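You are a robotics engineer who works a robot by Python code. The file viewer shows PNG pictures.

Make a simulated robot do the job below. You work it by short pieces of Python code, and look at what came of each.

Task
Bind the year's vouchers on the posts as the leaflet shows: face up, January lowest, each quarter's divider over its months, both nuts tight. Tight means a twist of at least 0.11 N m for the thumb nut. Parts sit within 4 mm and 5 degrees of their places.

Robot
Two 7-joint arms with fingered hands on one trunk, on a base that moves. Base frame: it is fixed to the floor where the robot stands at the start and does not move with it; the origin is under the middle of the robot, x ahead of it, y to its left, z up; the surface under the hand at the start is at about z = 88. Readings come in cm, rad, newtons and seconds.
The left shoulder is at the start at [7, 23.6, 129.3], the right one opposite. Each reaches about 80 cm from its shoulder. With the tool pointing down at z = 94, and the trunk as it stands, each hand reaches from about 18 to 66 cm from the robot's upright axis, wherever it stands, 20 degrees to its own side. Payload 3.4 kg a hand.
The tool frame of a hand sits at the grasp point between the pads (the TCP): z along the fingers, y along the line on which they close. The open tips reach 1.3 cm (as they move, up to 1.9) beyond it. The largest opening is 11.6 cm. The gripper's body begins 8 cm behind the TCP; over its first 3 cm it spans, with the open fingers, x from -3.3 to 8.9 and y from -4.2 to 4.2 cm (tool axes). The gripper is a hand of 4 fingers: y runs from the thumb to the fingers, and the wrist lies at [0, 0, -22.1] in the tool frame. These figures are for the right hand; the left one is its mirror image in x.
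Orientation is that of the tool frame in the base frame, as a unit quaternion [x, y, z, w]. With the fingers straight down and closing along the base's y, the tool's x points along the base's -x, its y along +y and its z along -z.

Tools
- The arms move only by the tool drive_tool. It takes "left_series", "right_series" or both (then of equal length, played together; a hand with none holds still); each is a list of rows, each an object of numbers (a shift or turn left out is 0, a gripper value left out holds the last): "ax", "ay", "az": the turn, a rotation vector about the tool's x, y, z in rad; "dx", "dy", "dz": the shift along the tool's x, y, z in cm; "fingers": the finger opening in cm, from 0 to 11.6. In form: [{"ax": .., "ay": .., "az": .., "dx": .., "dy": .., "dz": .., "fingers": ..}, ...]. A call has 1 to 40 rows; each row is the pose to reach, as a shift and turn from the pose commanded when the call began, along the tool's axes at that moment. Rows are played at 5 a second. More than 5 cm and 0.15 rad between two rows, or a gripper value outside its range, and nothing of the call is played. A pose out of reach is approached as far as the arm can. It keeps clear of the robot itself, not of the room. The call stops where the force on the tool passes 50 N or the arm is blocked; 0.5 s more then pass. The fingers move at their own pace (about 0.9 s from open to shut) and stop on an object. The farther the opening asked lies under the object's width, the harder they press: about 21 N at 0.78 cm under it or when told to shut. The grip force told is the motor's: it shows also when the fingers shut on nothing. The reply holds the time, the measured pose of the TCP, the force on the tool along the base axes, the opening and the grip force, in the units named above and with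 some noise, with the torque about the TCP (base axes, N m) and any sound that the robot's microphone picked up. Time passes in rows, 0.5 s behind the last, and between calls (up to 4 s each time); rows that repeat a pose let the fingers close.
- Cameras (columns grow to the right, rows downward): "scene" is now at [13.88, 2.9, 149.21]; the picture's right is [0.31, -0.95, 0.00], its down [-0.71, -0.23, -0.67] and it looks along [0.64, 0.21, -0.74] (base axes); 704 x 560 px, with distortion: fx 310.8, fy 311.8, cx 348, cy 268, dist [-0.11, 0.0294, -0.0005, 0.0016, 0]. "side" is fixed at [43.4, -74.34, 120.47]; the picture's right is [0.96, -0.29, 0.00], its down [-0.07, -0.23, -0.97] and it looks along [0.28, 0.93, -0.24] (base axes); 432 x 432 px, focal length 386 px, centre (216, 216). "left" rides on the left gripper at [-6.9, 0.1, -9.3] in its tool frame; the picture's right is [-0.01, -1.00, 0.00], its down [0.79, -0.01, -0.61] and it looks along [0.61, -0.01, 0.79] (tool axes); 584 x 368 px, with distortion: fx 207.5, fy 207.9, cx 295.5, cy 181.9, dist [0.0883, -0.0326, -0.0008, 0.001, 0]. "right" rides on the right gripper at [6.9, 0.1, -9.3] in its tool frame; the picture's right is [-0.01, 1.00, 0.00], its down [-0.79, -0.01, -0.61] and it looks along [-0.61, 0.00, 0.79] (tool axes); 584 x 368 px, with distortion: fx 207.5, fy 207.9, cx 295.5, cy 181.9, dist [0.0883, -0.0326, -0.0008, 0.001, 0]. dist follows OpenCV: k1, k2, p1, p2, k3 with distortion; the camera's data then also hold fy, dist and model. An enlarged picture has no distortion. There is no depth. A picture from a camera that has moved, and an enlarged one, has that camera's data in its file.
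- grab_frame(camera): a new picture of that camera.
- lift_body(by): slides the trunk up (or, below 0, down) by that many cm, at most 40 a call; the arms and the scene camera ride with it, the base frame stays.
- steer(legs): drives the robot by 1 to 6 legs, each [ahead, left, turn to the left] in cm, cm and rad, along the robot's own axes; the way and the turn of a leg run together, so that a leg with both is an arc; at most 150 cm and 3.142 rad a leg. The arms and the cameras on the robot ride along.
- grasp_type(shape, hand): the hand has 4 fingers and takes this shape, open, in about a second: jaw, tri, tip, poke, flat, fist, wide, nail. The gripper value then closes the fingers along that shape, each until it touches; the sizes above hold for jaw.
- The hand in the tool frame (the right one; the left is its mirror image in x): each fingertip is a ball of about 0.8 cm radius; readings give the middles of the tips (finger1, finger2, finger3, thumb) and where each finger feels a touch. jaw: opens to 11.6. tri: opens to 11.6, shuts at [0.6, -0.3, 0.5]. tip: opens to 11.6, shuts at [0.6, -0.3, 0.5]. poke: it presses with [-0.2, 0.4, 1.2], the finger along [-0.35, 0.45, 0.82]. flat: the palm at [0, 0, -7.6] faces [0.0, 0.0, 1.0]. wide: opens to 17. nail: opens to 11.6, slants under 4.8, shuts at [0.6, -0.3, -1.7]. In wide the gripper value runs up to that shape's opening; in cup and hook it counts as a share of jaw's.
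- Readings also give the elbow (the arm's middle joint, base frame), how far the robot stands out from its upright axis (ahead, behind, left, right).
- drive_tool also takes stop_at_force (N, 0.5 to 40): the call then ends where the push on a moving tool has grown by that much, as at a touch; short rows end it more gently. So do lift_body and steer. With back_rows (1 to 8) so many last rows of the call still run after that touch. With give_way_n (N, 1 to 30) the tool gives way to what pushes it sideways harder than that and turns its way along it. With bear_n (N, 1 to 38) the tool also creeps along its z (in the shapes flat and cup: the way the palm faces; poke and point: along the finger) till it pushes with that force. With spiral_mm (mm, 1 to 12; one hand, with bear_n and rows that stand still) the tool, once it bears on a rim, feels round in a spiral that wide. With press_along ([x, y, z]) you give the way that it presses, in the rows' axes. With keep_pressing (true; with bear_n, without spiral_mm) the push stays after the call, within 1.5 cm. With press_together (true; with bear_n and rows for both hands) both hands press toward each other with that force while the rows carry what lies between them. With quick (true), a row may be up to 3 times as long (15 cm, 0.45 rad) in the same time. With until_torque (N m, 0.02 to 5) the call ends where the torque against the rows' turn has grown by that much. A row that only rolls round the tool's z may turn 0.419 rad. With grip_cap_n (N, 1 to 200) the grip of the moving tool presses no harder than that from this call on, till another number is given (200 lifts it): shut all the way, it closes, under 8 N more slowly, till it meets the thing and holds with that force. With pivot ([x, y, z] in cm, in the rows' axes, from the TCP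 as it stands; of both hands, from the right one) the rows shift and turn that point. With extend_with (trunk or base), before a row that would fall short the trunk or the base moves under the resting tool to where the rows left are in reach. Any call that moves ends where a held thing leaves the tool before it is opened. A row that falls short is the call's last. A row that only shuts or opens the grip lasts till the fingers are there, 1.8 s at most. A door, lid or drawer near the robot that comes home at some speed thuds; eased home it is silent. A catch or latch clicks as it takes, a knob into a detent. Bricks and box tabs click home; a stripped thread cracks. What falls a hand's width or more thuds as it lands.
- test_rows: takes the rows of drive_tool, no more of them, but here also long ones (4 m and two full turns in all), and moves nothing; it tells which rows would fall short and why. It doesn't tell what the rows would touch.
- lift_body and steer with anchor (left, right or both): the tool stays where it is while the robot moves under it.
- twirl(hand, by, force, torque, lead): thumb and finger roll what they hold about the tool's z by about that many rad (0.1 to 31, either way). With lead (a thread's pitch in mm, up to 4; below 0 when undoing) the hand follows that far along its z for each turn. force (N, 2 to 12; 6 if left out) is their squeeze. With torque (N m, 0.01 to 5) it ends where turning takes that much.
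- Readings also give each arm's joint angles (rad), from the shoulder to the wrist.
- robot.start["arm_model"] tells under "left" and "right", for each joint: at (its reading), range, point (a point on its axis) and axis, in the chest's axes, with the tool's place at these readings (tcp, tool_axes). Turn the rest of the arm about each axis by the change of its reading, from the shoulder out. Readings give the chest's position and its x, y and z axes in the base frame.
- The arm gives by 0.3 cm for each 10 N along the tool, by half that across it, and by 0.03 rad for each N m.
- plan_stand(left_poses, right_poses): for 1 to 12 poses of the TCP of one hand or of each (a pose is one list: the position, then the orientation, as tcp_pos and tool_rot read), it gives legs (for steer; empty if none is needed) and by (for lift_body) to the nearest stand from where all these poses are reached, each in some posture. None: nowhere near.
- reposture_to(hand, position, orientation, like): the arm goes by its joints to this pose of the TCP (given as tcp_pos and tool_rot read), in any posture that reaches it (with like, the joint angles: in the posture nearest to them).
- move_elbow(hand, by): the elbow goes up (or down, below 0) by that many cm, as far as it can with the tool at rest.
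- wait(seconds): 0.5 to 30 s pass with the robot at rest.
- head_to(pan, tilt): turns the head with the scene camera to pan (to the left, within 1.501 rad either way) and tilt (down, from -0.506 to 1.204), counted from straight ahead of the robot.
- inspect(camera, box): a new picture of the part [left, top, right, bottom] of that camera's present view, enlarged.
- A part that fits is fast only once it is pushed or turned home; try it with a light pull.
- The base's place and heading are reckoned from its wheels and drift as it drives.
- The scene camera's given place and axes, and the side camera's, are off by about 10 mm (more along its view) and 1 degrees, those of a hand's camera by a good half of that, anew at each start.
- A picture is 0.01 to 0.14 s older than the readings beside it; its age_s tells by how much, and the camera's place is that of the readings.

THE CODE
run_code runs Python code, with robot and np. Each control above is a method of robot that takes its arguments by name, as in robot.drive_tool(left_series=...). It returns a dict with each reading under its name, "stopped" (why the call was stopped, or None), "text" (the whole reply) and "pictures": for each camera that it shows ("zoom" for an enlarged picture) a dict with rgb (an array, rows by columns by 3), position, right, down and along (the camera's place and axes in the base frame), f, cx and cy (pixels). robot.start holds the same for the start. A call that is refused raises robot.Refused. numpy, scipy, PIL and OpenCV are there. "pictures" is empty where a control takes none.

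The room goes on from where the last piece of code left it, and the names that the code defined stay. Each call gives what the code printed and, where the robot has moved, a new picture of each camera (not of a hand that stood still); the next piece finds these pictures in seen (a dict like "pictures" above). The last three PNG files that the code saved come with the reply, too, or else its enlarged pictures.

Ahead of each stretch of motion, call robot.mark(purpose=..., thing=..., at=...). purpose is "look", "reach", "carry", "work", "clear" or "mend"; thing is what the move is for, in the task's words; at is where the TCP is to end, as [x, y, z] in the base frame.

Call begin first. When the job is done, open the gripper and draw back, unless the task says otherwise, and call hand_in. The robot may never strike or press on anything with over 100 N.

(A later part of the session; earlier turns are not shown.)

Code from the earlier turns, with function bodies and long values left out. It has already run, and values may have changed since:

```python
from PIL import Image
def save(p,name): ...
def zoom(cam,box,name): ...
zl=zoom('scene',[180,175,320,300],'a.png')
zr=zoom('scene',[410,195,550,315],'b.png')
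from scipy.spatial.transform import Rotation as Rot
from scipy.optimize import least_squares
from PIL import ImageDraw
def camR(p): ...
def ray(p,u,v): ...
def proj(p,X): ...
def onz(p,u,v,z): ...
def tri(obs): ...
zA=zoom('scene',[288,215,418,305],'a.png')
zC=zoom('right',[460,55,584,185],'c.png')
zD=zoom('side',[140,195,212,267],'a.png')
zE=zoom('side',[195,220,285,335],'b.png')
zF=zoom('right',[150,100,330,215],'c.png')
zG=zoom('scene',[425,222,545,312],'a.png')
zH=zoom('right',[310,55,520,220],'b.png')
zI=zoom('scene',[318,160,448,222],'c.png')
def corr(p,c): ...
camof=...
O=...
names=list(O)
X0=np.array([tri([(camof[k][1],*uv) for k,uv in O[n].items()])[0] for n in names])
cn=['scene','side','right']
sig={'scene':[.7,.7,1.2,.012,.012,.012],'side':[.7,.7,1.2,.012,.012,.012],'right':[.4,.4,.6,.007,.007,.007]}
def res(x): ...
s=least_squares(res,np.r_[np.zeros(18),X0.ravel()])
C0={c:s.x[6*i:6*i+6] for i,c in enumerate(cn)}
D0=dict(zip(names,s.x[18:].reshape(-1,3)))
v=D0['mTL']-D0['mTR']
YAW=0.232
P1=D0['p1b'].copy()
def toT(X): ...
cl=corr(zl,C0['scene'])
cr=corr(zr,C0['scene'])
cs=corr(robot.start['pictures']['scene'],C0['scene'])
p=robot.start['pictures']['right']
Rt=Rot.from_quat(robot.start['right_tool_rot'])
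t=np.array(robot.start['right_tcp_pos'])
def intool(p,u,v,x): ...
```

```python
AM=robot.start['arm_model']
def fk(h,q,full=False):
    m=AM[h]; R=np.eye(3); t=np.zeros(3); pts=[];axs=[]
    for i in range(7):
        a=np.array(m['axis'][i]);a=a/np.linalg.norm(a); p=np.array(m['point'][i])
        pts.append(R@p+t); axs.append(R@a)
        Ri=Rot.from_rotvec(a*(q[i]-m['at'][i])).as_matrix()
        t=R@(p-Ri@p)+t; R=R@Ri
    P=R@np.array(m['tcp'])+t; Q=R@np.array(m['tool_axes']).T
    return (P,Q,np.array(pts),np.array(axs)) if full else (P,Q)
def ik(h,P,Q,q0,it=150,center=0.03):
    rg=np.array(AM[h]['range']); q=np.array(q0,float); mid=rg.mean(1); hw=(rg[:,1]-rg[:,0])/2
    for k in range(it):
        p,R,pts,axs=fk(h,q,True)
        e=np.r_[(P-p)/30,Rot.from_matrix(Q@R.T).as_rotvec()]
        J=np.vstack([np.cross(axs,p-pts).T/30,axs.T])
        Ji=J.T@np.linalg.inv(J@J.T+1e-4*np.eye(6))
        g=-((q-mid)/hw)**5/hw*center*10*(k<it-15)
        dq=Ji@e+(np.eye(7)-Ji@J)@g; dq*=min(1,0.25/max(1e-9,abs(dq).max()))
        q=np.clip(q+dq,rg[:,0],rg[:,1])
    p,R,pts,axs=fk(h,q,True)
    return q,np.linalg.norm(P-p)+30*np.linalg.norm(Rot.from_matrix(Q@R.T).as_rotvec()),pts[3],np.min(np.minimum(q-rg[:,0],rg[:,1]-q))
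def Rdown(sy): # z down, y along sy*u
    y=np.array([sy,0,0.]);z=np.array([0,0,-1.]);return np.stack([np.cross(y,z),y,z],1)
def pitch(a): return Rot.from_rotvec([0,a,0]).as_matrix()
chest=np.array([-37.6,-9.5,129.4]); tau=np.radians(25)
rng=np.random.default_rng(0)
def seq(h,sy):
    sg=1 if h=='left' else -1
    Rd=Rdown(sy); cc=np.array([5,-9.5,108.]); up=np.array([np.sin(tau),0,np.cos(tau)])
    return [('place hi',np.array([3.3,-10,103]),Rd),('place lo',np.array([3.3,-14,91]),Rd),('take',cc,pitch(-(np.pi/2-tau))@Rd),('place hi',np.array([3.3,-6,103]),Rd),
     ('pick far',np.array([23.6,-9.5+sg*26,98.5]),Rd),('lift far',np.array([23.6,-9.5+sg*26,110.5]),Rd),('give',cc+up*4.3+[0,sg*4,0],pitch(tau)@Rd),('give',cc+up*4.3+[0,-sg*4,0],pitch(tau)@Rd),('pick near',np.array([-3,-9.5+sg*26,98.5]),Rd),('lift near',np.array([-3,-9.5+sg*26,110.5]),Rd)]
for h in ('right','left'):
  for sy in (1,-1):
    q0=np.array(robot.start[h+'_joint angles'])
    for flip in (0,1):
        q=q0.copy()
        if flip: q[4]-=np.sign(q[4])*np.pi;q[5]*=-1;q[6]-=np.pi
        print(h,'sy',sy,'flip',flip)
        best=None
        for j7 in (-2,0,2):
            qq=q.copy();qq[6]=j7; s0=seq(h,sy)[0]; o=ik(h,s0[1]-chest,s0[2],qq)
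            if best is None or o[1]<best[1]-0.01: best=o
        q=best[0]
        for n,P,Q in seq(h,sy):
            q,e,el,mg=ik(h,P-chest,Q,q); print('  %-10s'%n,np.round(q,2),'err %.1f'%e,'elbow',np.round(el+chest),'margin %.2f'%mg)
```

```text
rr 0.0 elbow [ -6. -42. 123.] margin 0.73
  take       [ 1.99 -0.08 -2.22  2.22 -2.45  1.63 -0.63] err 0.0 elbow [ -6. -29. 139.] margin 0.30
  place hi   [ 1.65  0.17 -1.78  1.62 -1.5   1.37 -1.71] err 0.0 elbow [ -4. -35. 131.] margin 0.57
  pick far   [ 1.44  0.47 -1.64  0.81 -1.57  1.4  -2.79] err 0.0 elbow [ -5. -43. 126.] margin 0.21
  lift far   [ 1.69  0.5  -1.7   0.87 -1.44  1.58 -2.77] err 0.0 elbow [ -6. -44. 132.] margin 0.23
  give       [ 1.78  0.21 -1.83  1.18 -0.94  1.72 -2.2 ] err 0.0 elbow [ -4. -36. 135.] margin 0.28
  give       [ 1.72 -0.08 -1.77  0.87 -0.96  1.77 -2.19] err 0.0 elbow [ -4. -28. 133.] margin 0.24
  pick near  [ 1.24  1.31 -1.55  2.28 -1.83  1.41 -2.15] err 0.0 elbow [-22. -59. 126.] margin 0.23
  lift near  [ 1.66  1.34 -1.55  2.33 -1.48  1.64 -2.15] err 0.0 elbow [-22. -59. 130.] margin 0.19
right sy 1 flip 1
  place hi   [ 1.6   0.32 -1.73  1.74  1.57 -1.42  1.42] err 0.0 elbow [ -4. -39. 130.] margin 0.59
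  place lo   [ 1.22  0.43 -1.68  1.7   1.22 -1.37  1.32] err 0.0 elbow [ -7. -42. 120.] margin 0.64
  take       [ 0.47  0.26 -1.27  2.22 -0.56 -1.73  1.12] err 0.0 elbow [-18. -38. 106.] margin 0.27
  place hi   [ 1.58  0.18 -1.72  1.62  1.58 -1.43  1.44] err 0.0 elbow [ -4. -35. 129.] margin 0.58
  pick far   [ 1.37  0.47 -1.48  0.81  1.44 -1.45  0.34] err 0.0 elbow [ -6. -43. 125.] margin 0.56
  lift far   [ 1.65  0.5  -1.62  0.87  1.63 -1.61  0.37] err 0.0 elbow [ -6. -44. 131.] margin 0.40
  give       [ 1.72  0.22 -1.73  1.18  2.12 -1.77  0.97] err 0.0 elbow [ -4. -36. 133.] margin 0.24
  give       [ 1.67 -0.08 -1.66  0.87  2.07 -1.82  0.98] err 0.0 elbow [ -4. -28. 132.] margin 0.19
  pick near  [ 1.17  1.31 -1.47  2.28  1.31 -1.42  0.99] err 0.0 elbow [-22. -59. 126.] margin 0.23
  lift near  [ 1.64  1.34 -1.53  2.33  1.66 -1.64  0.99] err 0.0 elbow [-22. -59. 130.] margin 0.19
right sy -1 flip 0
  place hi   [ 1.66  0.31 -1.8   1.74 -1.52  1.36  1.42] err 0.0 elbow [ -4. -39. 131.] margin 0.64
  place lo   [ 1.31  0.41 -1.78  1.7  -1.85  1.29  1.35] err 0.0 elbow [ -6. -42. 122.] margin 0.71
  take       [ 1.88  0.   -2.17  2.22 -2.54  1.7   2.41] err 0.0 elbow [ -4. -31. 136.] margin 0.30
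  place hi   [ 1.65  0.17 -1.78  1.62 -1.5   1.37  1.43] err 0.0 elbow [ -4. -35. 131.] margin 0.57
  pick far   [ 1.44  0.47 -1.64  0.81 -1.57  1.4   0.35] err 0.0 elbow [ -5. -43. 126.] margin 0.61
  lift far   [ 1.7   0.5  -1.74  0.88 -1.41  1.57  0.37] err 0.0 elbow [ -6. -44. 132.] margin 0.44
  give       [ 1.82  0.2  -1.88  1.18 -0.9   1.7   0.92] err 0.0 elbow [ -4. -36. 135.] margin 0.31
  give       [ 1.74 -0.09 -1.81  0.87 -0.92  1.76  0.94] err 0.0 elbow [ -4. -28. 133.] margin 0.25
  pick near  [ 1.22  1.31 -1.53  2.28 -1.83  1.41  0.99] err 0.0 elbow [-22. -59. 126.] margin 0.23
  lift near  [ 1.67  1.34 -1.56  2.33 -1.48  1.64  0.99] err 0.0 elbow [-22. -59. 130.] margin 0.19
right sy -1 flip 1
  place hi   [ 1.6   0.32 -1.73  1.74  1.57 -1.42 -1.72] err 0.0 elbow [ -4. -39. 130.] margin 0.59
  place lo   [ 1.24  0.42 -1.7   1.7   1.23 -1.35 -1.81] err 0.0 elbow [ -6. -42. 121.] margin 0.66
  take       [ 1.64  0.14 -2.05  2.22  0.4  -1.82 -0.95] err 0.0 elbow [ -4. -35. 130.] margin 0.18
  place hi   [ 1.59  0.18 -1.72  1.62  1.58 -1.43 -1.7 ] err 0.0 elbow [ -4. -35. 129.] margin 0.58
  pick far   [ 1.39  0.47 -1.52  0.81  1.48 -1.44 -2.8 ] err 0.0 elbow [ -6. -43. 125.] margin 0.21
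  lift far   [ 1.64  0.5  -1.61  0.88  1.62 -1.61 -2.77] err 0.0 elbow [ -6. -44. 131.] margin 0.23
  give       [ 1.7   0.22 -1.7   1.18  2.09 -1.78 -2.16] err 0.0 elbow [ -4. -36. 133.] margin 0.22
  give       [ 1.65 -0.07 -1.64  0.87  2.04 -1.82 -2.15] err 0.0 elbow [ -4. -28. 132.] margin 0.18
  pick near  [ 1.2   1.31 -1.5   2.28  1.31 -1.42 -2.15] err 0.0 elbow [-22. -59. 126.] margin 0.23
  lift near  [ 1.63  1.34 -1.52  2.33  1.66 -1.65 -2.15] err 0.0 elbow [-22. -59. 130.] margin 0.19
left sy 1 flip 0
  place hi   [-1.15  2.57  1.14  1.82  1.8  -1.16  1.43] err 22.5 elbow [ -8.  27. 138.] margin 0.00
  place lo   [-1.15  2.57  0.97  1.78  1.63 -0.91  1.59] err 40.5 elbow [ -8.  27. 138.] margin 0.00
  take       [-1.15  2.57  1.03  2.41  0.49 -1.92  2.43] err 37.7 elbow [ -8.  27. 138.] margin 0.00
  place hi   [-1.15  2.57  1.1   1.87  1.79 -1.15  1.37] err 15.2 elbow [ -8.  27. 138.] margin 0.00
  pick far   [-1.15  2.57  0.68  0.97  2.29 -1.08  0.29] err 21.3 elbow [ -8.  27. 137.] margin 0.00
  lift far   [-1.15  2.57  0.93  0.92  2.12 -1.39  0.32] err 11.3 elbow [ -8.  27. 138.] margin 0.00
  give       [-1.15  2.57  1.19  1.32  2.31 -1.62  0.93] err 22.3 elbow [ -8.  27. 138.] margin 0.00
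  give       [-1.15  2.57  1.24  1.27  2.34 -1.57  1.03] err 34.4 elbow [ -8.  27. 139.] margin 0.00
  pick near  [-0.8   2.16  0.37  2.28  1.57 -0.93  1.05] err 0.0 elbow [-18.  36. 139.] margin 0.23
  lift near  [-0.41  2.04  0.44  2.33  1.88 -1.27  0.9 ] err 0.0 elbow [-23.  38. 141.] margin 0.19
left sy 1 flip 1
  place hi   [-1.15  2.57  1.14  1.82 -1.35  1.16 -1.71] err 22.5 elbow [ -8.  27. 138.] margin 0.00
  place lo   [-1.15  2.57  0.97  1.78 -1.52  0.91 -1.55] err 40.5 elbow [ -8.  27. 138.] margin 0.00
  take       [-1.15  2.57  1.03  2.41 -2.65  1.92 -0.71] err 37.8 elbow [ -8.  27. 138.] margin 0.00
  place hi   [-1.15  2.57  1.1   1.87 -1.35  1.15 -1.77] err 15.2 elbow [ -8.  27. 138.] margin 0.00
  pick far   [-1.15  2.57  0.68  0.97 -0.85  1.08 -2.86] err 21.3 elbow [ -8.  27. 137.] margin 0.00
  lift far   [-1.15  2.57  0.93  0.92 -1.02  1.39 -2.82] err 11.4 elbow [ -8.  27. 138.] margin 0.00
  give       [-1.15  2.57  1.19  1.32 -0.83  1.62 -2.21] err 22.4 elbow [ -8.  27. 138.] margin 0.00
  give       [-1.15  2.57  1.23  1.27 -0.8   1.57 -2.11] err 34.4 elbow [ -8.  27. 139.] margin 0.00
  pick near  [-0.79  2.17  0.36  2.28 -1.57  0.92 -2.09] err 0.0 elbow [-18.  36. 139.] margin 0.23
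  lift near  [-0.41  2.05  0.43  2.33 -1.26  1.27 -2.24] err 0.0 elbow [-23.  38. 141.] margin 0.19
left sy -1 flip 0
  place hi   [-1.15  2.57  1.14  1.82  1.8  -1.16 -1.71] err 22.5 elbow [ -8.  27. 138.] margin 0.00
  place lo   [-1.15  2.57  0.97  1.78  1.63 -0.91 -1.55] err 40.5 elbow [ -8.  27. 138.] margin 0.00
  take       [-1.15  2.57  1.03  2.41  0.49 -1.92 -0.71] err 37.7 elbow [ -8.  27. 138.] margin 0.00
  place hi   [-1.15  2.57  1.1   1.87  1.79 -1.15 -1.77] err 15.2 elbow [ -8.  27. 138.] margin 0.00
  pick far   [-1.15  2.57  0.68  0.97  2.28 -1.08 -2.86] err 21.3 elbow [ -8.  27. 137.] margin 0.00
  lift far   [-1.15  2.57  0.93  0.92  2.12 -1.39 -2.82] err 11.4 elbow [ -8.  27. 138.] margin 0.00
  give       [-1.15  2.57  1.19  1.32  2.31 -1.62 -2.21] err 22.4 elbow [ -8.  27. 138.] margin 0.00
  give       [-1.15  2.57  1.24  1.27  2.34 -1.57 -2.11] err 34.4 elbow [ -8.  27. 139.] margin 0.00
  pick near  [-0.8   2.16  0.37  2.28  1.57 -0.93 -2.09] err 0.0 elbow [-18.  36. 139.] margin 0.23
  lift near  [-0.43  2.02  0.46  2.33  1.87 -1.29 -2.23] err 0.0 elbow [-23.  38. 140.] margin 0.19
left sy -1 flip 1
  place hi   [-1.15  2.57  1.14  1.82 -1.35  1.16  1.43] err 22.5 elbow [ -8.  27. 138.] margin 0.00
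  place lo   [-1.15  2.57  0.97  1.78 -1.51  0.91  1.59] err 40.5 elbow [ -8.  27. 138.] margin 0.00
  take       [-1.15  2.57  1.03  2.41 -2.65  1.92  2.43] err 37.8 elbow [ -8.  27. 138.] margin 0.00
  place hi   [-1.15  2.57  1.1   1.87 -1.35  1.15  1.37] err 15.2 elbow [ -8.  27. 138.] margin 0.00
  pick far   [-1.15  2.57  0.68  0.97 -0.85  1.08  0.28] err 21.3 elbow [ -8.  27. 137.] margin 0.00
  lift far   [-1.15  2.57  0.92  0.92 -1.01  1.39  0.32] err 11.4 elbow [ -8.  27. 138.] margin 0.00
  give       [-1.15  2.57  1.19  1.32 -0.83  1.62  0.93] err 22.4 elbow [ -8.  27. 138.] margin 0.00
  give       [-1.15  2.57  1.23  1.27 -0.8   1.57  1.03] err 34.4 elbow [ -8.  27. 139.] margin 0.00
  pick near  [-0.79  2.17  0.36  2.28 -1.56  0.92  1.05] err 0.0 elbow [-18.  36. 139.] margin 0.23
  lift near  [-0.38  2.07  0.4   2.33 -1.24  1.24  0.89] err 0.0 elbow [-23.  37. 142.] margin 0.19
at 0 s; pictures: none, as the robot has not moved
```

```python
SY={'right':-1,'left':1}
Qn={'right':np.array([1.66,0.31,-1.8,1.74,-1.52,1.36,1.42]),'left':np.array([1.6,0.32,-1.73,1.74,1.57,-1.42,1.42])}
def yawm(a): return Rot.from_rotvec([0,0,a]).as_matrix()
for h in Qn:
    o=ik(h,np.array([3.3,-9.5,103])-chest,Rdown(SY[h]),Qn[h]); Qn[h]=o[0]; print(h,o)
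for psi in (0,20,35):
  for ta in (25,40):
    for cu in (5,11):
      out=[]
      for pl,pk,sg in (('right','left',1),('left','right',-1)):
        t=np.radians(ta); Y=yawm(sg*np.radians(psi)); cc=np.array([cu,-9.5+sg*3,109.]); up=Y@np.array([np.sin(t),0,np.cos(t)]); lf=Y@np.array([0,1.,0])
        w=[]
        for s in (-4,4):
            a=ik(pl,cc+lf*s-chest,Y@pitch(-(np.pi/2-t))@Rdown(SY[pl]),Qn[pl],80); b=ik(pk,cc-lf*s+up*4.3-chest,Y@pitch(t)@Rdown(SY[pk]),Qn[pk],80)
            w.append((a[3],b[3],a[1]+b[1],abs(a[0]-Qn[pl]).sum(),abs(b[0]-Qn[pk]).sum()))
        w=np.array(w); out.append('%s m %.2f %.2f e %.1f tr %.1f %.1f q %s'%(pl[0],w[:,0].min(),w[:,1].min(),w[:,2].max(),w[:,3].mean(),w[:,4].mean(),np.round(a[0],1)))
      print(psi,ta,cu,' | '.join(out))
```

```text
right (array([ 1.66 ,  0.293, -1.795,  1.728, -1.514,  1.364,  1.419]), np.float64(3.5091192751825797e-14), array([ 33.575, -28.964,   1.836]), np.float64(0.6436050530605051))
left (array([ 1.597,  0.314, -1.73 ,  1.735,  1.573, -1.417,  1.42 ]), np.float64(1.9708854127065398e-14), array([33.537, 29.221,  0.372]), np.float64(0.5898401044596759))
0 25 5 r m 0.23 0.21 e 0.0 tr 3.6 2.3 q [ 1.8 -0.2 -2.1  2.  -2.5  1.7  2.3] | l m 0.14 0.27 e 0.0 tr 3.2 2.5 q [ 1.6  0.2 -2.   2.3  0.3 -1.9  2.1]
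0 25 11 r m 0.23 0.01 e 0.8 tr 3.0 3.4 q [ 1.8 -0.1 -2.1  1.9 -2.5  1.6  2.2] | l m 0.27 0.03 e 1.0 tr 2.8 3.6 q [ 1.4  0.4 -1.8  2.1  0.2 -1.7  1.8]
0 40 5 r m 0.27 0.00 e 6.9 tr 2.7 3.6 q [ 1.9 -0.1 -1.9  2.  -2.2  1.5  2.2] | l m 0.26 0.00 e 5.6 tr 2.5 3.8 q [ 1.7  0.3 -1.9  2.3  0.7 -1.6  2.1]
0 40 11 r m 0.41 0.00 e 8.7 tr 2.1 3.9 q [ 1.8  0.  -1.9  1.8 -2.3  1.4  2. ] | l m 0.43 0.01 e 9.1 tr 1.9 4.0 q [ 1.6  0.4 -1.8  2.1  0.6 -1.5  1.8]
20 25 5 r m 0.00 0.29 e 2.4 tr 3.6 1.7 q [ 1.8  0.1 -2.1  2.2 -2.8  1.5  2.2] | l m 0.13 0.37 e 0.0 tr 3.1 1.8 q [ 1.1  0.7 -1.6  2.4 -0.1 -1.4  1.5]
20 25 11 r m 0.00 0.11 e 4.8 tr 3.1 2.6 q [ 1.8  0.2 -2.1  2.1 -2.8  1.3  2. ] | l m 0.31 0.14 e 0.0 tr 2.8 2.7 q [ 1.2  0.7 -1.6  2.2  0.  -1.2  1.4]
20 40 5 r m 0.18 0.08 e 0.0 tr 2.3 2.6 q [ 1.8  0.2 -1.9  2.2 -2.5  1.4  1.9] | l m 0.17 0.14 e 0.0 tr 2.1 2.7 q [ 1.4  0.6 -1.7  2.3  0.5 -1.4  1.5]
20 40 11 r m 0.30 0.00 e 5.4 tr 2.0 3.5 q [ 1.7  0.3 -1.9  2.  -2.5  1.2  1.7] | l m 0.37 0.00 e 5.6 tr 2.0 3.7 q [ 1.4  0.6 -1.6  2.1  0.5 -1.3  1.4]
35 25 5 r m 0.00 0.38 e 10.0 tr 4.3 1.5 q [ 2.   0.2 -2.3  2.4 -2.9  1.2  2.2] | l m 0.14 0.46 e 0.0 tr 3.5 1.5 q [ 1.1  0.8 -1.6  2.4  0.  -1.   1.3]
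35 25 11 r m 0.00 0.24 e 8.7 tr 3.8 2.0 q [ 1.6  0.5 -2.   2.2 -2.9  1.1  1.7] | l m 0.32 0.30 e 0.0 tr 3.5 2.0 q [ 1.2  0.8 -1.5  2.2  0.2 -0.8  1.2]
35 40 5 r m 0.20 0.24 e 0.0 tr 2.6 2.0 q [ 1.6  0.4 -1.8  2.3 -2.6  1.2  1.5] | l m 0.20 0.33 e 0.0 tr 2.6 1.9 q [ 1.3  0.8 -1.6  2.3  0.6 -1.1  1.1]
35 40 11 r m 0.31 0.05 e 2.1 tr 2.6 2.9 q [ 1.5  0.5 -1.8  2.1 -2.5  1.1  1.3] | l m 0.39 0.07 e 2.3 tr 2.7 2.9 q [ 1.3  0.7 -1.5  2.1  0.7 -1.   1. ]
at 0 s; pictures: none, as the robot has not moved
```

```python
S=dict(robot.start)
def upd(r,show=True):
    global S
    S.update({k:v for k,v in r.items() if k!='pictures'})
    if show: print(r['text'])
    return r
robot.mark(purpose='reach',thing='January voucher',at=[79.5,8.0,113.5])
r=upd(robot.steer(legs=[[24.4,2.1,0.227]]))
r=upd(robot.head_to(pan=0.0,tilt=0.98),False); print(r['head pan, tilt'], list(r['pictures']))
```

```text
t: 2.9
left_tcp_pos: [53.64, 40.79, 119.7]
left_tool_rot: [-0.114, 0.994, -0.001, 0.0]
left_ft_force: [-0.4, 0.3, 0.1]
left_wrist_torque: [-0.02, -0.03, -0.02]
left_finger_gap: 11.56
left_finger_force: 0.1
left_shape: jaw
left_fingertips: [[-1.86, 6.64, 0.46], [1.87, 6.62, 0.5], [1.84, -6.6, 0.47], [-1.93, -6.61, 0.52]]
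left_joint angles: [-0.248, 2.079, 0.518, 2.129, 2.107, -1.494, 2.304]
left_elbow: [25.37, 53.22, 142.81]
right_tcp_pos: [79.8, 12.23, 113.39]
right_tool_rot: [-0.112, 0.994, -0.001, -0.001]
right_ft_force: [-0.4, 0.5, 0.0]
right_wrist_torque: [0.02, -0.02, -0.01]
right_finger_gap: 11.55
right_finger_force: 0.0
right_shape: jaw
right_fingertips: [[1.91, 6.62, 0.52], [-1.88, 6.56, 0.48], [-1.85, -6.54, 0.5], [1.99, -6.58, 0.52]]
right_joint angles: [1.552, 0.169, -1.3, 1.03, -1.73, 1.791, 2.412]
right_elbow: [62.88, -12.58, 129.63]
trunk travel left (down, up): [-80.0, 14.0]
robot x, y, heading: [23.56, 4.41, 0.228]
stands out: [61.7, 26.3, 54.6, 32.8]
chest position: [23.77, 4.82, 129.26]
chest axes: [[0.9744, 0.2247, -0.0022], [-0.2247, 0.9744, -0.0009], [0.002, 0.0013, 1.0]]
head pan, tilt: [0.314, 0.836]
[0.0, 0.979] []
at 4 s; pictures: scene, right, left, side
```

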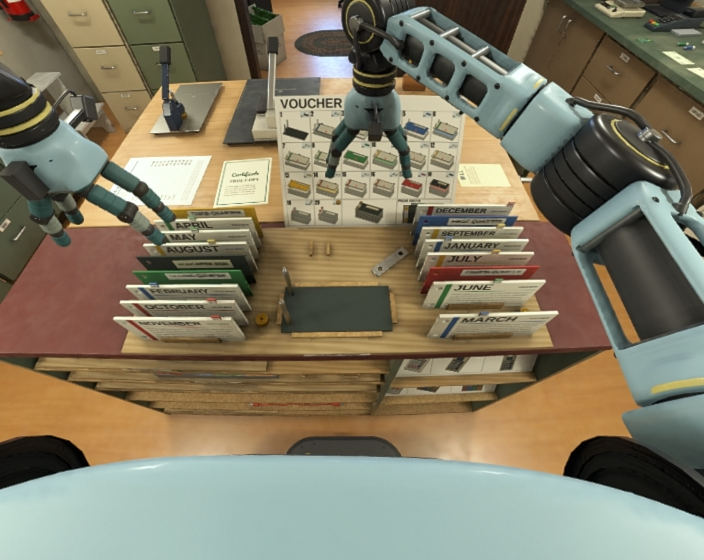

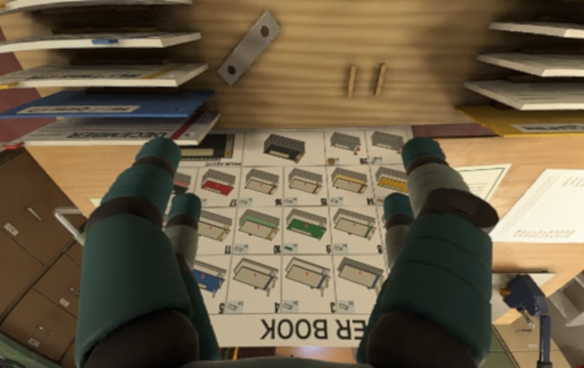

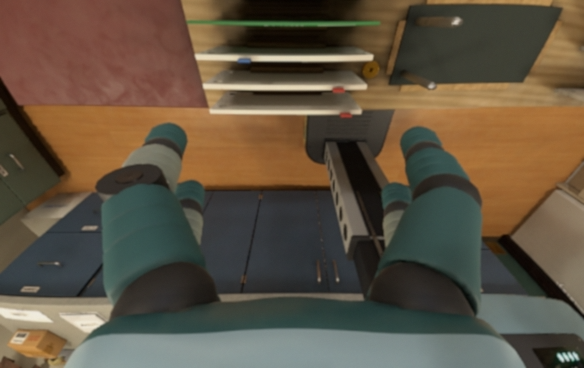

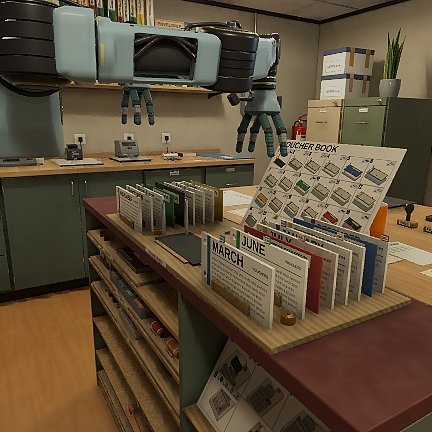

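```python
SE=dict(seen)
y1=zoom('scene',[105,200,275,345],'a.png')
y2=zoom('scene',[405,195,565,345],'b.png')
y3=zoom('scene',[250,230,415,345],'c.png')
```

```text
at 4 s; pictures: a.png, b.png, c.png
```

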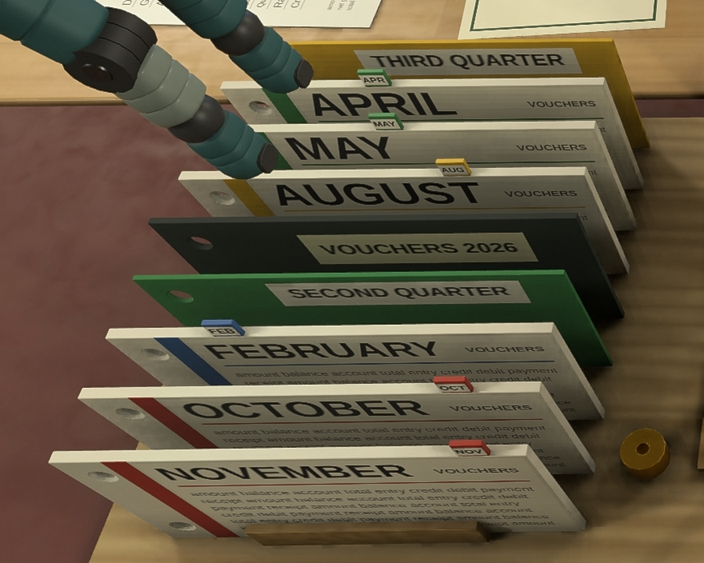

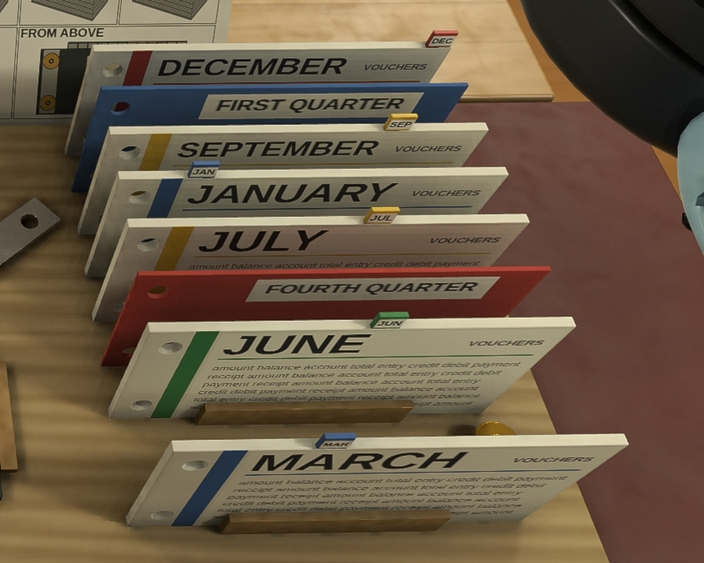

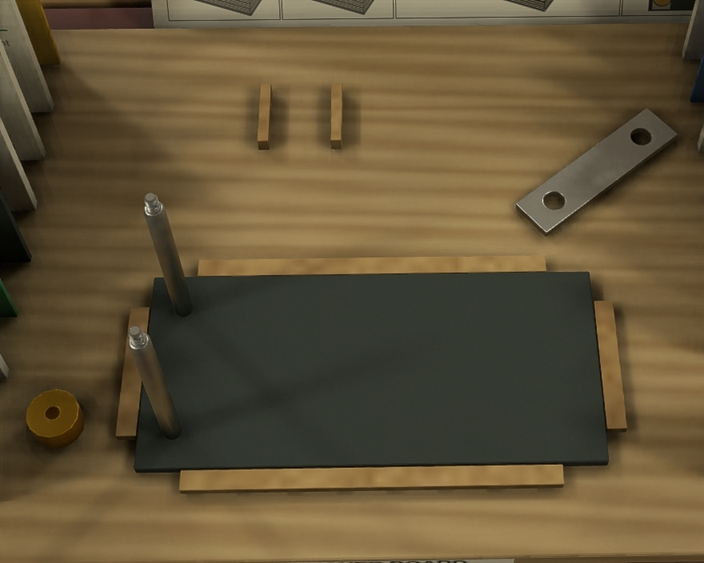

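```python
y4=zoom('left',[180,0,400,130],'a.png')
y5=zoom('left',[370,0,570,110],'b.png')
y6=zoom('right',[0,0,290,175],'c.png')
```

```text
at 4 s; pictures: a.png, b.png, c.png
```

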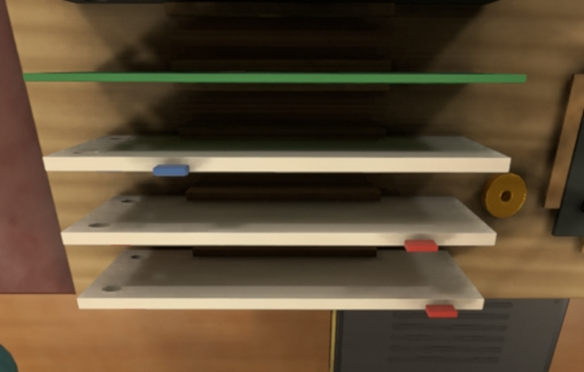

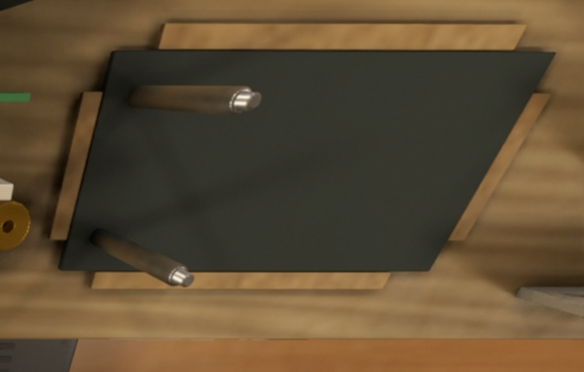

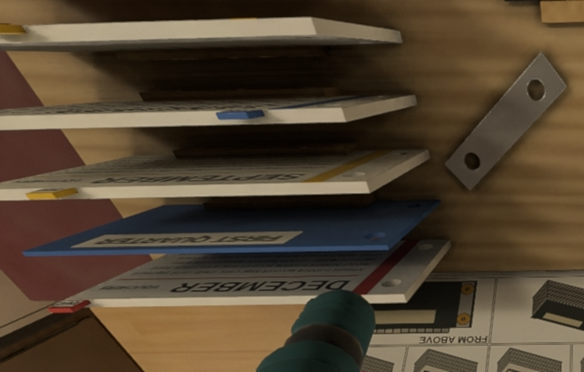

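```python
y7=zoom('scene',[345,165,465,235],'a.png')
y8=zoom('right',[165,120,330,205],'b.png')
y9=zoom('right',[330,0,584,150],'c.png')
```

```text
at 4 s; pictures: a.png, b.png, c.png
```

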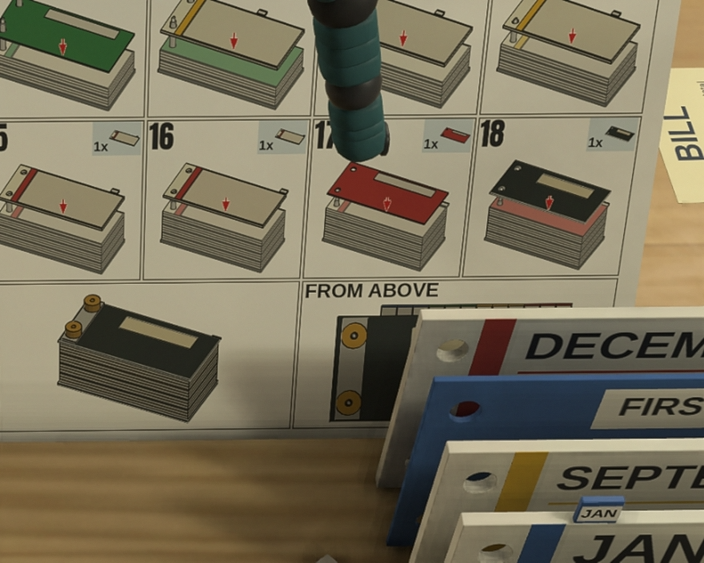

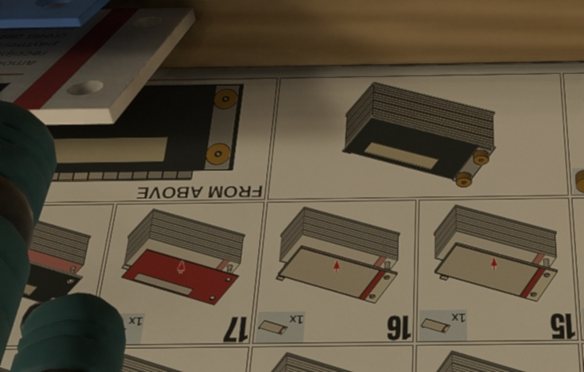

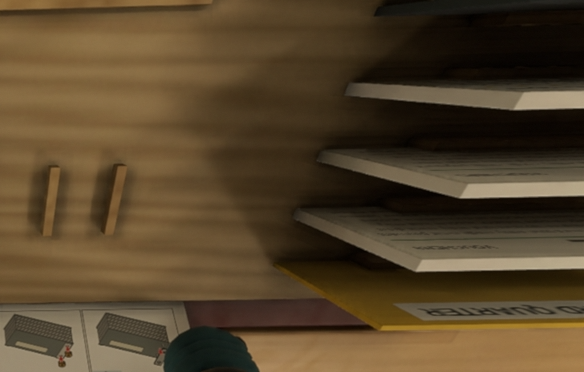

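```python
SLOT=dict(NOV=('L',0),OCT=('L',1),FEB=('L',2),Q2=('L',3),COV=('L',4),AUG=('L',5),MAY=('L',6),APR=('L',7),Q3=('L',8),MAR=('R',0),JUN=('R',2),Q4=('R',3),JUL=('R',4),JAN=('R',5),SEP=('R',6),Q1=('R',7),DEC=('R',8))
OBS=[]
def add(cam,p,ep,d):
    for k,uv in d.items(): OBS.append((cam,p,ep,k,np.array(uv,float)))
ren={'mTL':'MAR.TLf','mTR':'MAR.TRf','mH2':'MAR.H2f','mH1':'MAR.H1f','mBL':'MAR.BLf','mBR':'MAR.BRf','jTL':'JUN.TLf','jH2':'JUN.H2f','jH1':'JUN.H1f'}
for n in O:
    for k,uv in O[n].items(): add(camof[k][0],camof[k][1],0,{ren.get(n,n):uv})
add('scene',y1,1,{'NOV.TLf':(49,463),'NOV.TRf':(529,456),'OCT.TLf':(78,398),'OCT.TRf':(543,392),'FEB.TLf':(106,338),'FEB.TRf':(555,332),'Q2.TLf':(133,280),'Q2.TRf':(567,274),'COV.TLf':(149,223),'COV.TRf':(579,219),'AUG.TLf':(178,180),'AUG.TRf':(587,176),'MAY.TRf':(597,129),'APR.TLf':(220,89),'APR.TRf':(606,85),'Q3.TRf':(615,42),'NOV.BRf':(586,532),'OCT.BRf':(595,472),'FEB.BRf':(605,417),'Q2.BRf':(613,365),'COV.BRf':(624,317),'AUG.BRf':(629,273),'MAY.BRf':(636,230),'APR.BRf':(642,189),'Q3.BRf':(649,149),'NOV.H2f':(103,475),'NOV.H1f':(183,526),'nut1':(643,449)})
add('scene',y2,1,{'MAR.TLf':(169,451),'MAR.TRf':(628,444),'MAR.BLf':(126,526),'MAR.BRf':(548,520),'JUN.TLf':(146,332),'JUN.TRf':(576,326),'JUN.BLf':(109,418),'Q4.TLf':(136,271),'Q4.TRf':(551,270),'Q4.BLf':(102,366),'JUL.TLf':(128,226),'JUL.TRf':(529,222),'JUL.BLf':(93,321),'JAN.TLf':(117,179),'JAN.TRf':(509,175),'JAN.BLf':(85,277),'SEP.TLf':(107,134),'SEP.TRf':(488,130),'SEP.BLf':(78,234),'Q1.TLf':(100,86),'Q1.TRf':(468,86),'Q1.BLf':(72,193),'DEC.TLf':(90,50),'DEC.BLf':(65,156),'MAR.H2f':(194,464),'MAR.H1f':(160,513),'JUN.H2f':(171,348),'JUN.H1f':(141,405)})
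add('scene',y3,1,dict(p1t=(135,331),p2t=(151,198),p1b=(171,432),p2b=(183,310),bNL=(135,468),bNR=(608,461),bFR=(589,272),bFL=(154,278),nut1=(53,412),barA=(553,200),barB=(641,136)))
add('left',y4,1,{'Q2.TRf':(526,82),'Q2.TRb':(526,75),'FEB.TLb':(44,156),'FEB.TLf':(46,170),'FEB.TRb':(510,158),'FEB.TRf':(510,171),'OCT.TLb':(62,232),'OCT.TLf':(64,245),'OCT.TRb':(496,233),'OCT.TRf':(495,245),'NOV.TLb':(78,298),'NOV.TLf':(79,308),'NOV.TRb':(484,299),'NOV.TRf':(483,310),'nut1':(507,196)})
add('left',y5,1,dict(p1t=(187,279),p2t=(254,100),bNL=(60,270),bNR=(429,270),bFR=(556,53),bFL=(112,52),nut1=(9,226)))
add('right',y6,1,{'JUL.TLf':(311,18),'JUL.TLb':(317,35),'JUL.BLf':(400,31),'JUL.BLb':(402,43),'JAN.TLf':(341,101),'JAN.TLb':(346,117),'JAN.BLf':(415,95),'JAN.BLb':(417,105),'SEP.TLf':(366,180),'SEP.TLb':(370,193),'SEP.BLf':(428,149),'SEP.BLb':(430,158),'Q1.TLf':(388,246),'Q1.TRf':(23,251),'DEC.TLf':(405,293),'DEC.TLb':(408,302),'barA':(536,90),'barB':(473,161)})
add('right',y9,1,{'AUG.TRf':(523,93),'AUG.TRb':(514,110),'AUG.BRf':(349,83),'MAY.TRf':(469,184),'MAY.TRb':(462,198),'MAY.BRf':(320,150),'APR.TRf':(420,260),'APR.TRb':(415,272),'APR.BRf':(297,208),'Q3.TRf':(380,328),'Q3.BRf':(275,262)})
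PAR={'e0':([58.57,23.25,0.232,0],[9,9,1,1e-3]),'e1':([58.57,23.25,0.232,0],[9,9,1,.2]),'L':([22.2],[1]),'W':([10],[1]),'ho':([1.55],[1]),'hs':([6.66],[1]),'tm':([.65],[1]),'td':([.3],[1]),'tc':([.4],[.05]),'u0':([-3],[1]),'pi':([3.32],[1]),'vL':([30.7],[2]),'vR':([-27.6],[2]),'zb':([89.2],[2]),'zt':([89.75],[2]),'zp':([100.1],[2]),'bl':([1.6,-20.8,1.8],[1,1,1]),'nut1':([.6,5.56,90.8],[2,2,2]),'bar':([12.7,-19.3,-0.89,89.6],[2,2,1,2])}
for c in ('scene','side'): PAR[c]=([0]*6,sig[c])
for c in ('left','right'): PAR[c]=([0]*6,sig['right'])
for n in SLOT: PAR['d'+n]=([0,0],[.1,.15])
def pack(P): return np.concatenate([np.array(v[0],float) for v in P.values()]),np.concatenate([np.array(v[1],float) for v in P.values()])
def unpack(x):
    o={};i=0
    for k,v in PAR.items(): n=len(v[0]); o[k]=x[i:i+n] if n>1 else x[i]; i+=n
    return o
def thick(M,n): return M['td'] if n[0]=='Q' else M['tc'] if n=='COV' else M['tm']
def mpt(M,k):
    if '.' in k:
        n,f=k.split('.'); rk,i=SLOT[n]; d=M['d'+n]; top=f[0]=='T'
        if f[0]=='H': s=M['ho']; hh=M['W']/2+(M['hs']/2 if f[1]=='2' else -M['hs']/2)
        else: s=0 if f[1]=='L' else M['L']; hh=M['W']*top
        return np.array([M['u0']+i*M['pi']+d[0]+d[1]*hh/10+thick(M,n)/2*(-1 if f[2]=='f' else 1),M['v'+rk]-s,M['zb']+hh])
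    if k[0]=='p': return np.array([M['hs']*(k[1]=='2'),0,M['zp'] if k[2]=='t' else M['zt']])
    if k[:3]=='bar': b=M['bar']; d=M['hs']*(k[3]=='B'); return np.array([b[0]+d*np.cos(b[2]),b[1]+d*np.sin(b[2]),b[3]])
    if k[0]=='b': return np.array([-M['bl'][2] if k[1]=='N' else M['hs']+M['bl'][2],M['bl'][0] if k[2]=='L' else M['bl'][1],M['zt']])
    return M[k]
def e2b(e,X): return yawm(e[2])@X+np.array([e[0],e[1],e[3]])
def pin(p,X):
    c=(X-p['position'])@camR(p); return np.array([p['cx']+p['f']*c[0]/c[2],p['cy']+p['f']*c[1]/c[2]])
def fitall(x=None):
    x0,sg=pack(PAR)
    def rs(x):
        M=unpack(x); cc={}; r=[]
        for cam,p,ep,k,uv in OBS:
            if id(p) not in cc: cc[id(p)]=corr(p,M[cam])
            r.append((pin(cc[id(p)],e2b(M['e%d'%ep],mpt(M,k)))-uv)/1.5)
        return np.r_[np.concatenate(r),(x-x0)/sg]
    s=least_squares(rs,x0 if x is None else x,loss='soft_l1'); return s,unpack(s.x)
s,M=fitall(); print(s.cost,len(OBS))
for k,v in M.items(): print(k,np.round(v,3))
rr=s.fun[:2*len(OBS)].reshape(-1,2)*1.5
print([(o[0],o[3],np.round(e,1)) for o,e in zip(OBS,rr) if np.linalg.norm(e)>3.5])
```

```text
87.31247295244899 172
e0 [58.532 23.     0.234 -0.   ]
e1 [58.04  23.141  0.237  0.127]
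L 22.206
W 9.964
ho 1.519
hs 6.671
tm 0.567
td 0.256
tc 0.393
u0 -3.187
pi 3.315
vL 30.654
vR -27.712
zb 88.938
zt 89.41
zp 99.689
bl [  1.631 -20.852   1.838]
nut1 [ 0.653  5.593 90.28 ]
bar [ 13.014 -19.359  -0.889  89.392]
scene [ 1.225  0.609 -0.585 -0.005  0.009  0.005]
side [-0.083  0.088 -0.792 -0.007  0.004 -0.008]
left [-0.112  0.221 -1.034  0.009  0.    -0.003]
right [ 0.076 -0.352  0.094 -0.004 -0.004 -0.005]
dNOV [-0.06   0.007]
dOCT [ 0.006 -0.041]
dFEB [ 0.041 -0.043]
dQ2 [-0.001 -0.014]
dCOV [0.072 0.162]
dAUG [ 0.01  -0.009]
dMAY [-0.003 -0.021]
dAPR [-0.033  0.048]
dQ3 [-0.045  0.113]
dMAR [-0.017  0.009]
dJUN [-0.023  0.019]
dQ4 [-0.001  0.079]
dJUL [0.029 0.024]
dJAN [ 0.017 -0.128]
dSEP [0.011 0.013]
dQ1 [-0.005  0.108]
dDEC [0.002 0.045]
[('scene', 'COV.TLf', array([8.9, 1.2])), ('scene', 'MAR.BRf', array([-26.1,  -0.6]))]
at 4 s; pictures: none, as the robot has not moved
```

```python
def pose(h,S_=None):
    S_=S_ or S
    return np.array(S_[h+'_tcp_pos'],float),Rot.from_quat(S_[h+'_tool_rot']).as_matrix()
def tips(h,S_=None):
    S_=S_ or S
    t,R=pose(h,S_); return np.array(S_[h+'_fingertips'])@R.T+t
def sphere_outline(p,c,r):
    d=c-p['position']; D=np.linalg.norm(d); d=d/D; a=np.cross(d,[0.3,0.5,0.8]);a/=np.linalg.norm(a);b=np.cross(d,a)
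    rr=r*np.sqrt(1-(r/D)**2); cc=c-d*r*r/D
    return proj(p,[cc+rr*(np.cos(t)*a+np.sin(t)*b) for t in np.linspace(0,2*np.pi,25)])
def draw(p,polys,name,scale=1,gain=1.0):
    im=Image.fromarray(np.clip(np.asarray(p['rgb']).astype(float)*gain,0,255).astype('uint8'))
    if scale!=1: im=im.resize((int(im.width*scale),int(im.height*scale)),Image.BICUBIC)
    d=ImageDraw.Draw(im)
    for pl,col in polys: d.line([tuple((np.array(q)+.5)*scale-.5) for q in pl],fill=col,width=1)
    im.save(name)
t1=zoom('scene',[310,115,427,208],'a.png'); t2=zoom('scene',[40,165,190,265],'b.png'); t3=zoom('side',[225,95,297,167],'c.png')
S1=dict(S)
for p,c,h,n in ((t1,'scene','right','a.png'),(t2,'scene','left','b.png'),(t3,'side','right','c.png')):
    q=corr(p,M[c]); draw(p,[(sphere_outline(q,x,0.8),'red') for x in tips(h)],n,1.5 if c=='side' else 1,1.3); print(proj(q,tips(h)))
```

```text
[[125.838 372.809]
 [130.972 288.664]
 [560.45  289.582]
 [575.799 374.213]]
[[188.029 307.976]
 [125.917 401.535]
 [570.123 397.666]
 [611.591 305.59 ]]
[[ 62.092 325.577]
 [137.322 322.151]
 [330.07  346.862]
 [249.773 350.949]]
at 4 s; pictures: a.png, b.png, c.png
```

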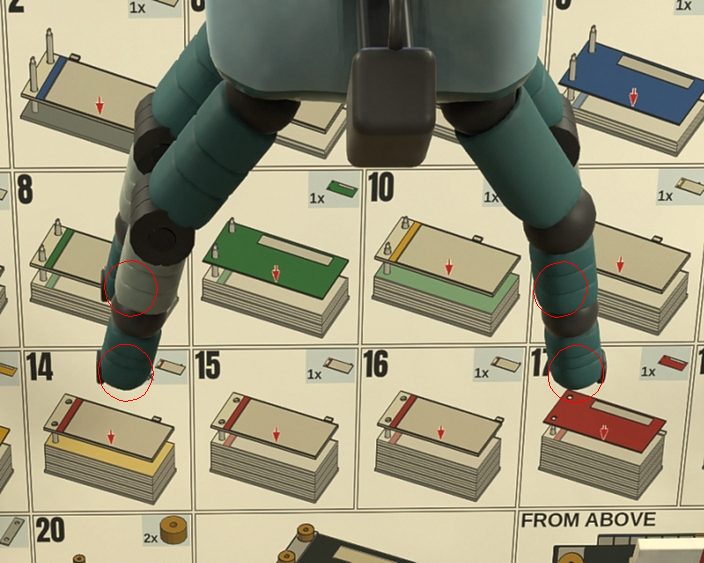

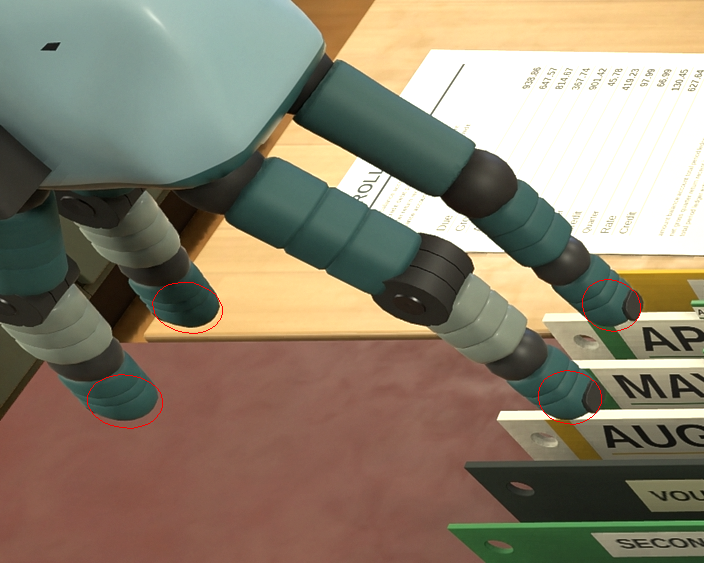

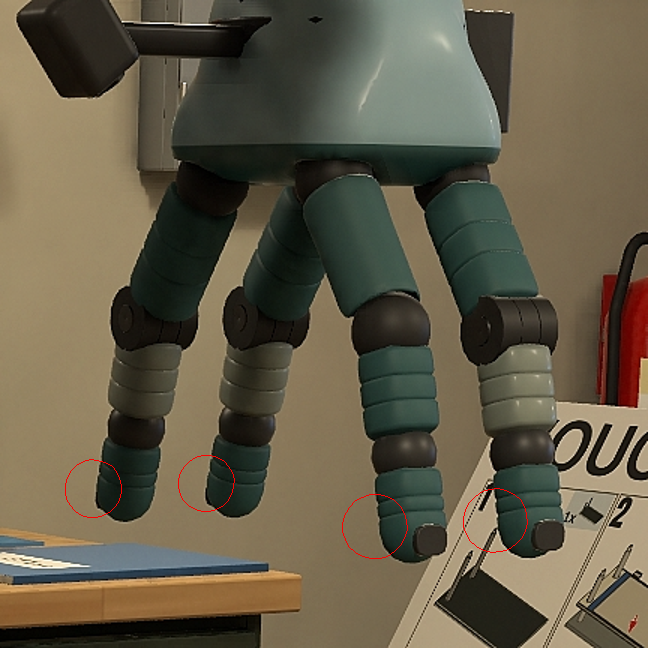

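```python
t4=zoom('right',[130,120,455,240],'a.png'); t5=zoom('left',[130,110,455,230],'b.png')
for p,c,h,n in ((t4,'right','right','a.png'),(t5,'left','left','b.png')):
    q=corr(p,M[c]); draw(p,[(sphere_outline(q,x,0.8),'red') for x in tips(h)]+[(sphere_outline(p,x,0.8),'yellow') for x in tips(h)],n,2,1.5); print(proj(q,tips(h)),proj(p,tips(h)))
```

```text
[[526.721 122.695]
 [485.686 224.245]
 [ 98.473 223.554]
 [ 53.391 121.638]] [[524.764 111.358]
 [484.784 214.169]
 [100.127 215.542]
 [ 55.73  112.252]]
[[ 80.96  138.039]
 [115.679 231.708]
 [482.737 234.672]
 [519.372 139.336]] [[ 55.247 135.852]
 [ 98.037 236.844]
 [494.215 238.859]
 [537.035 135.841]]
at 4 s; pictures: a.png, b.png
```

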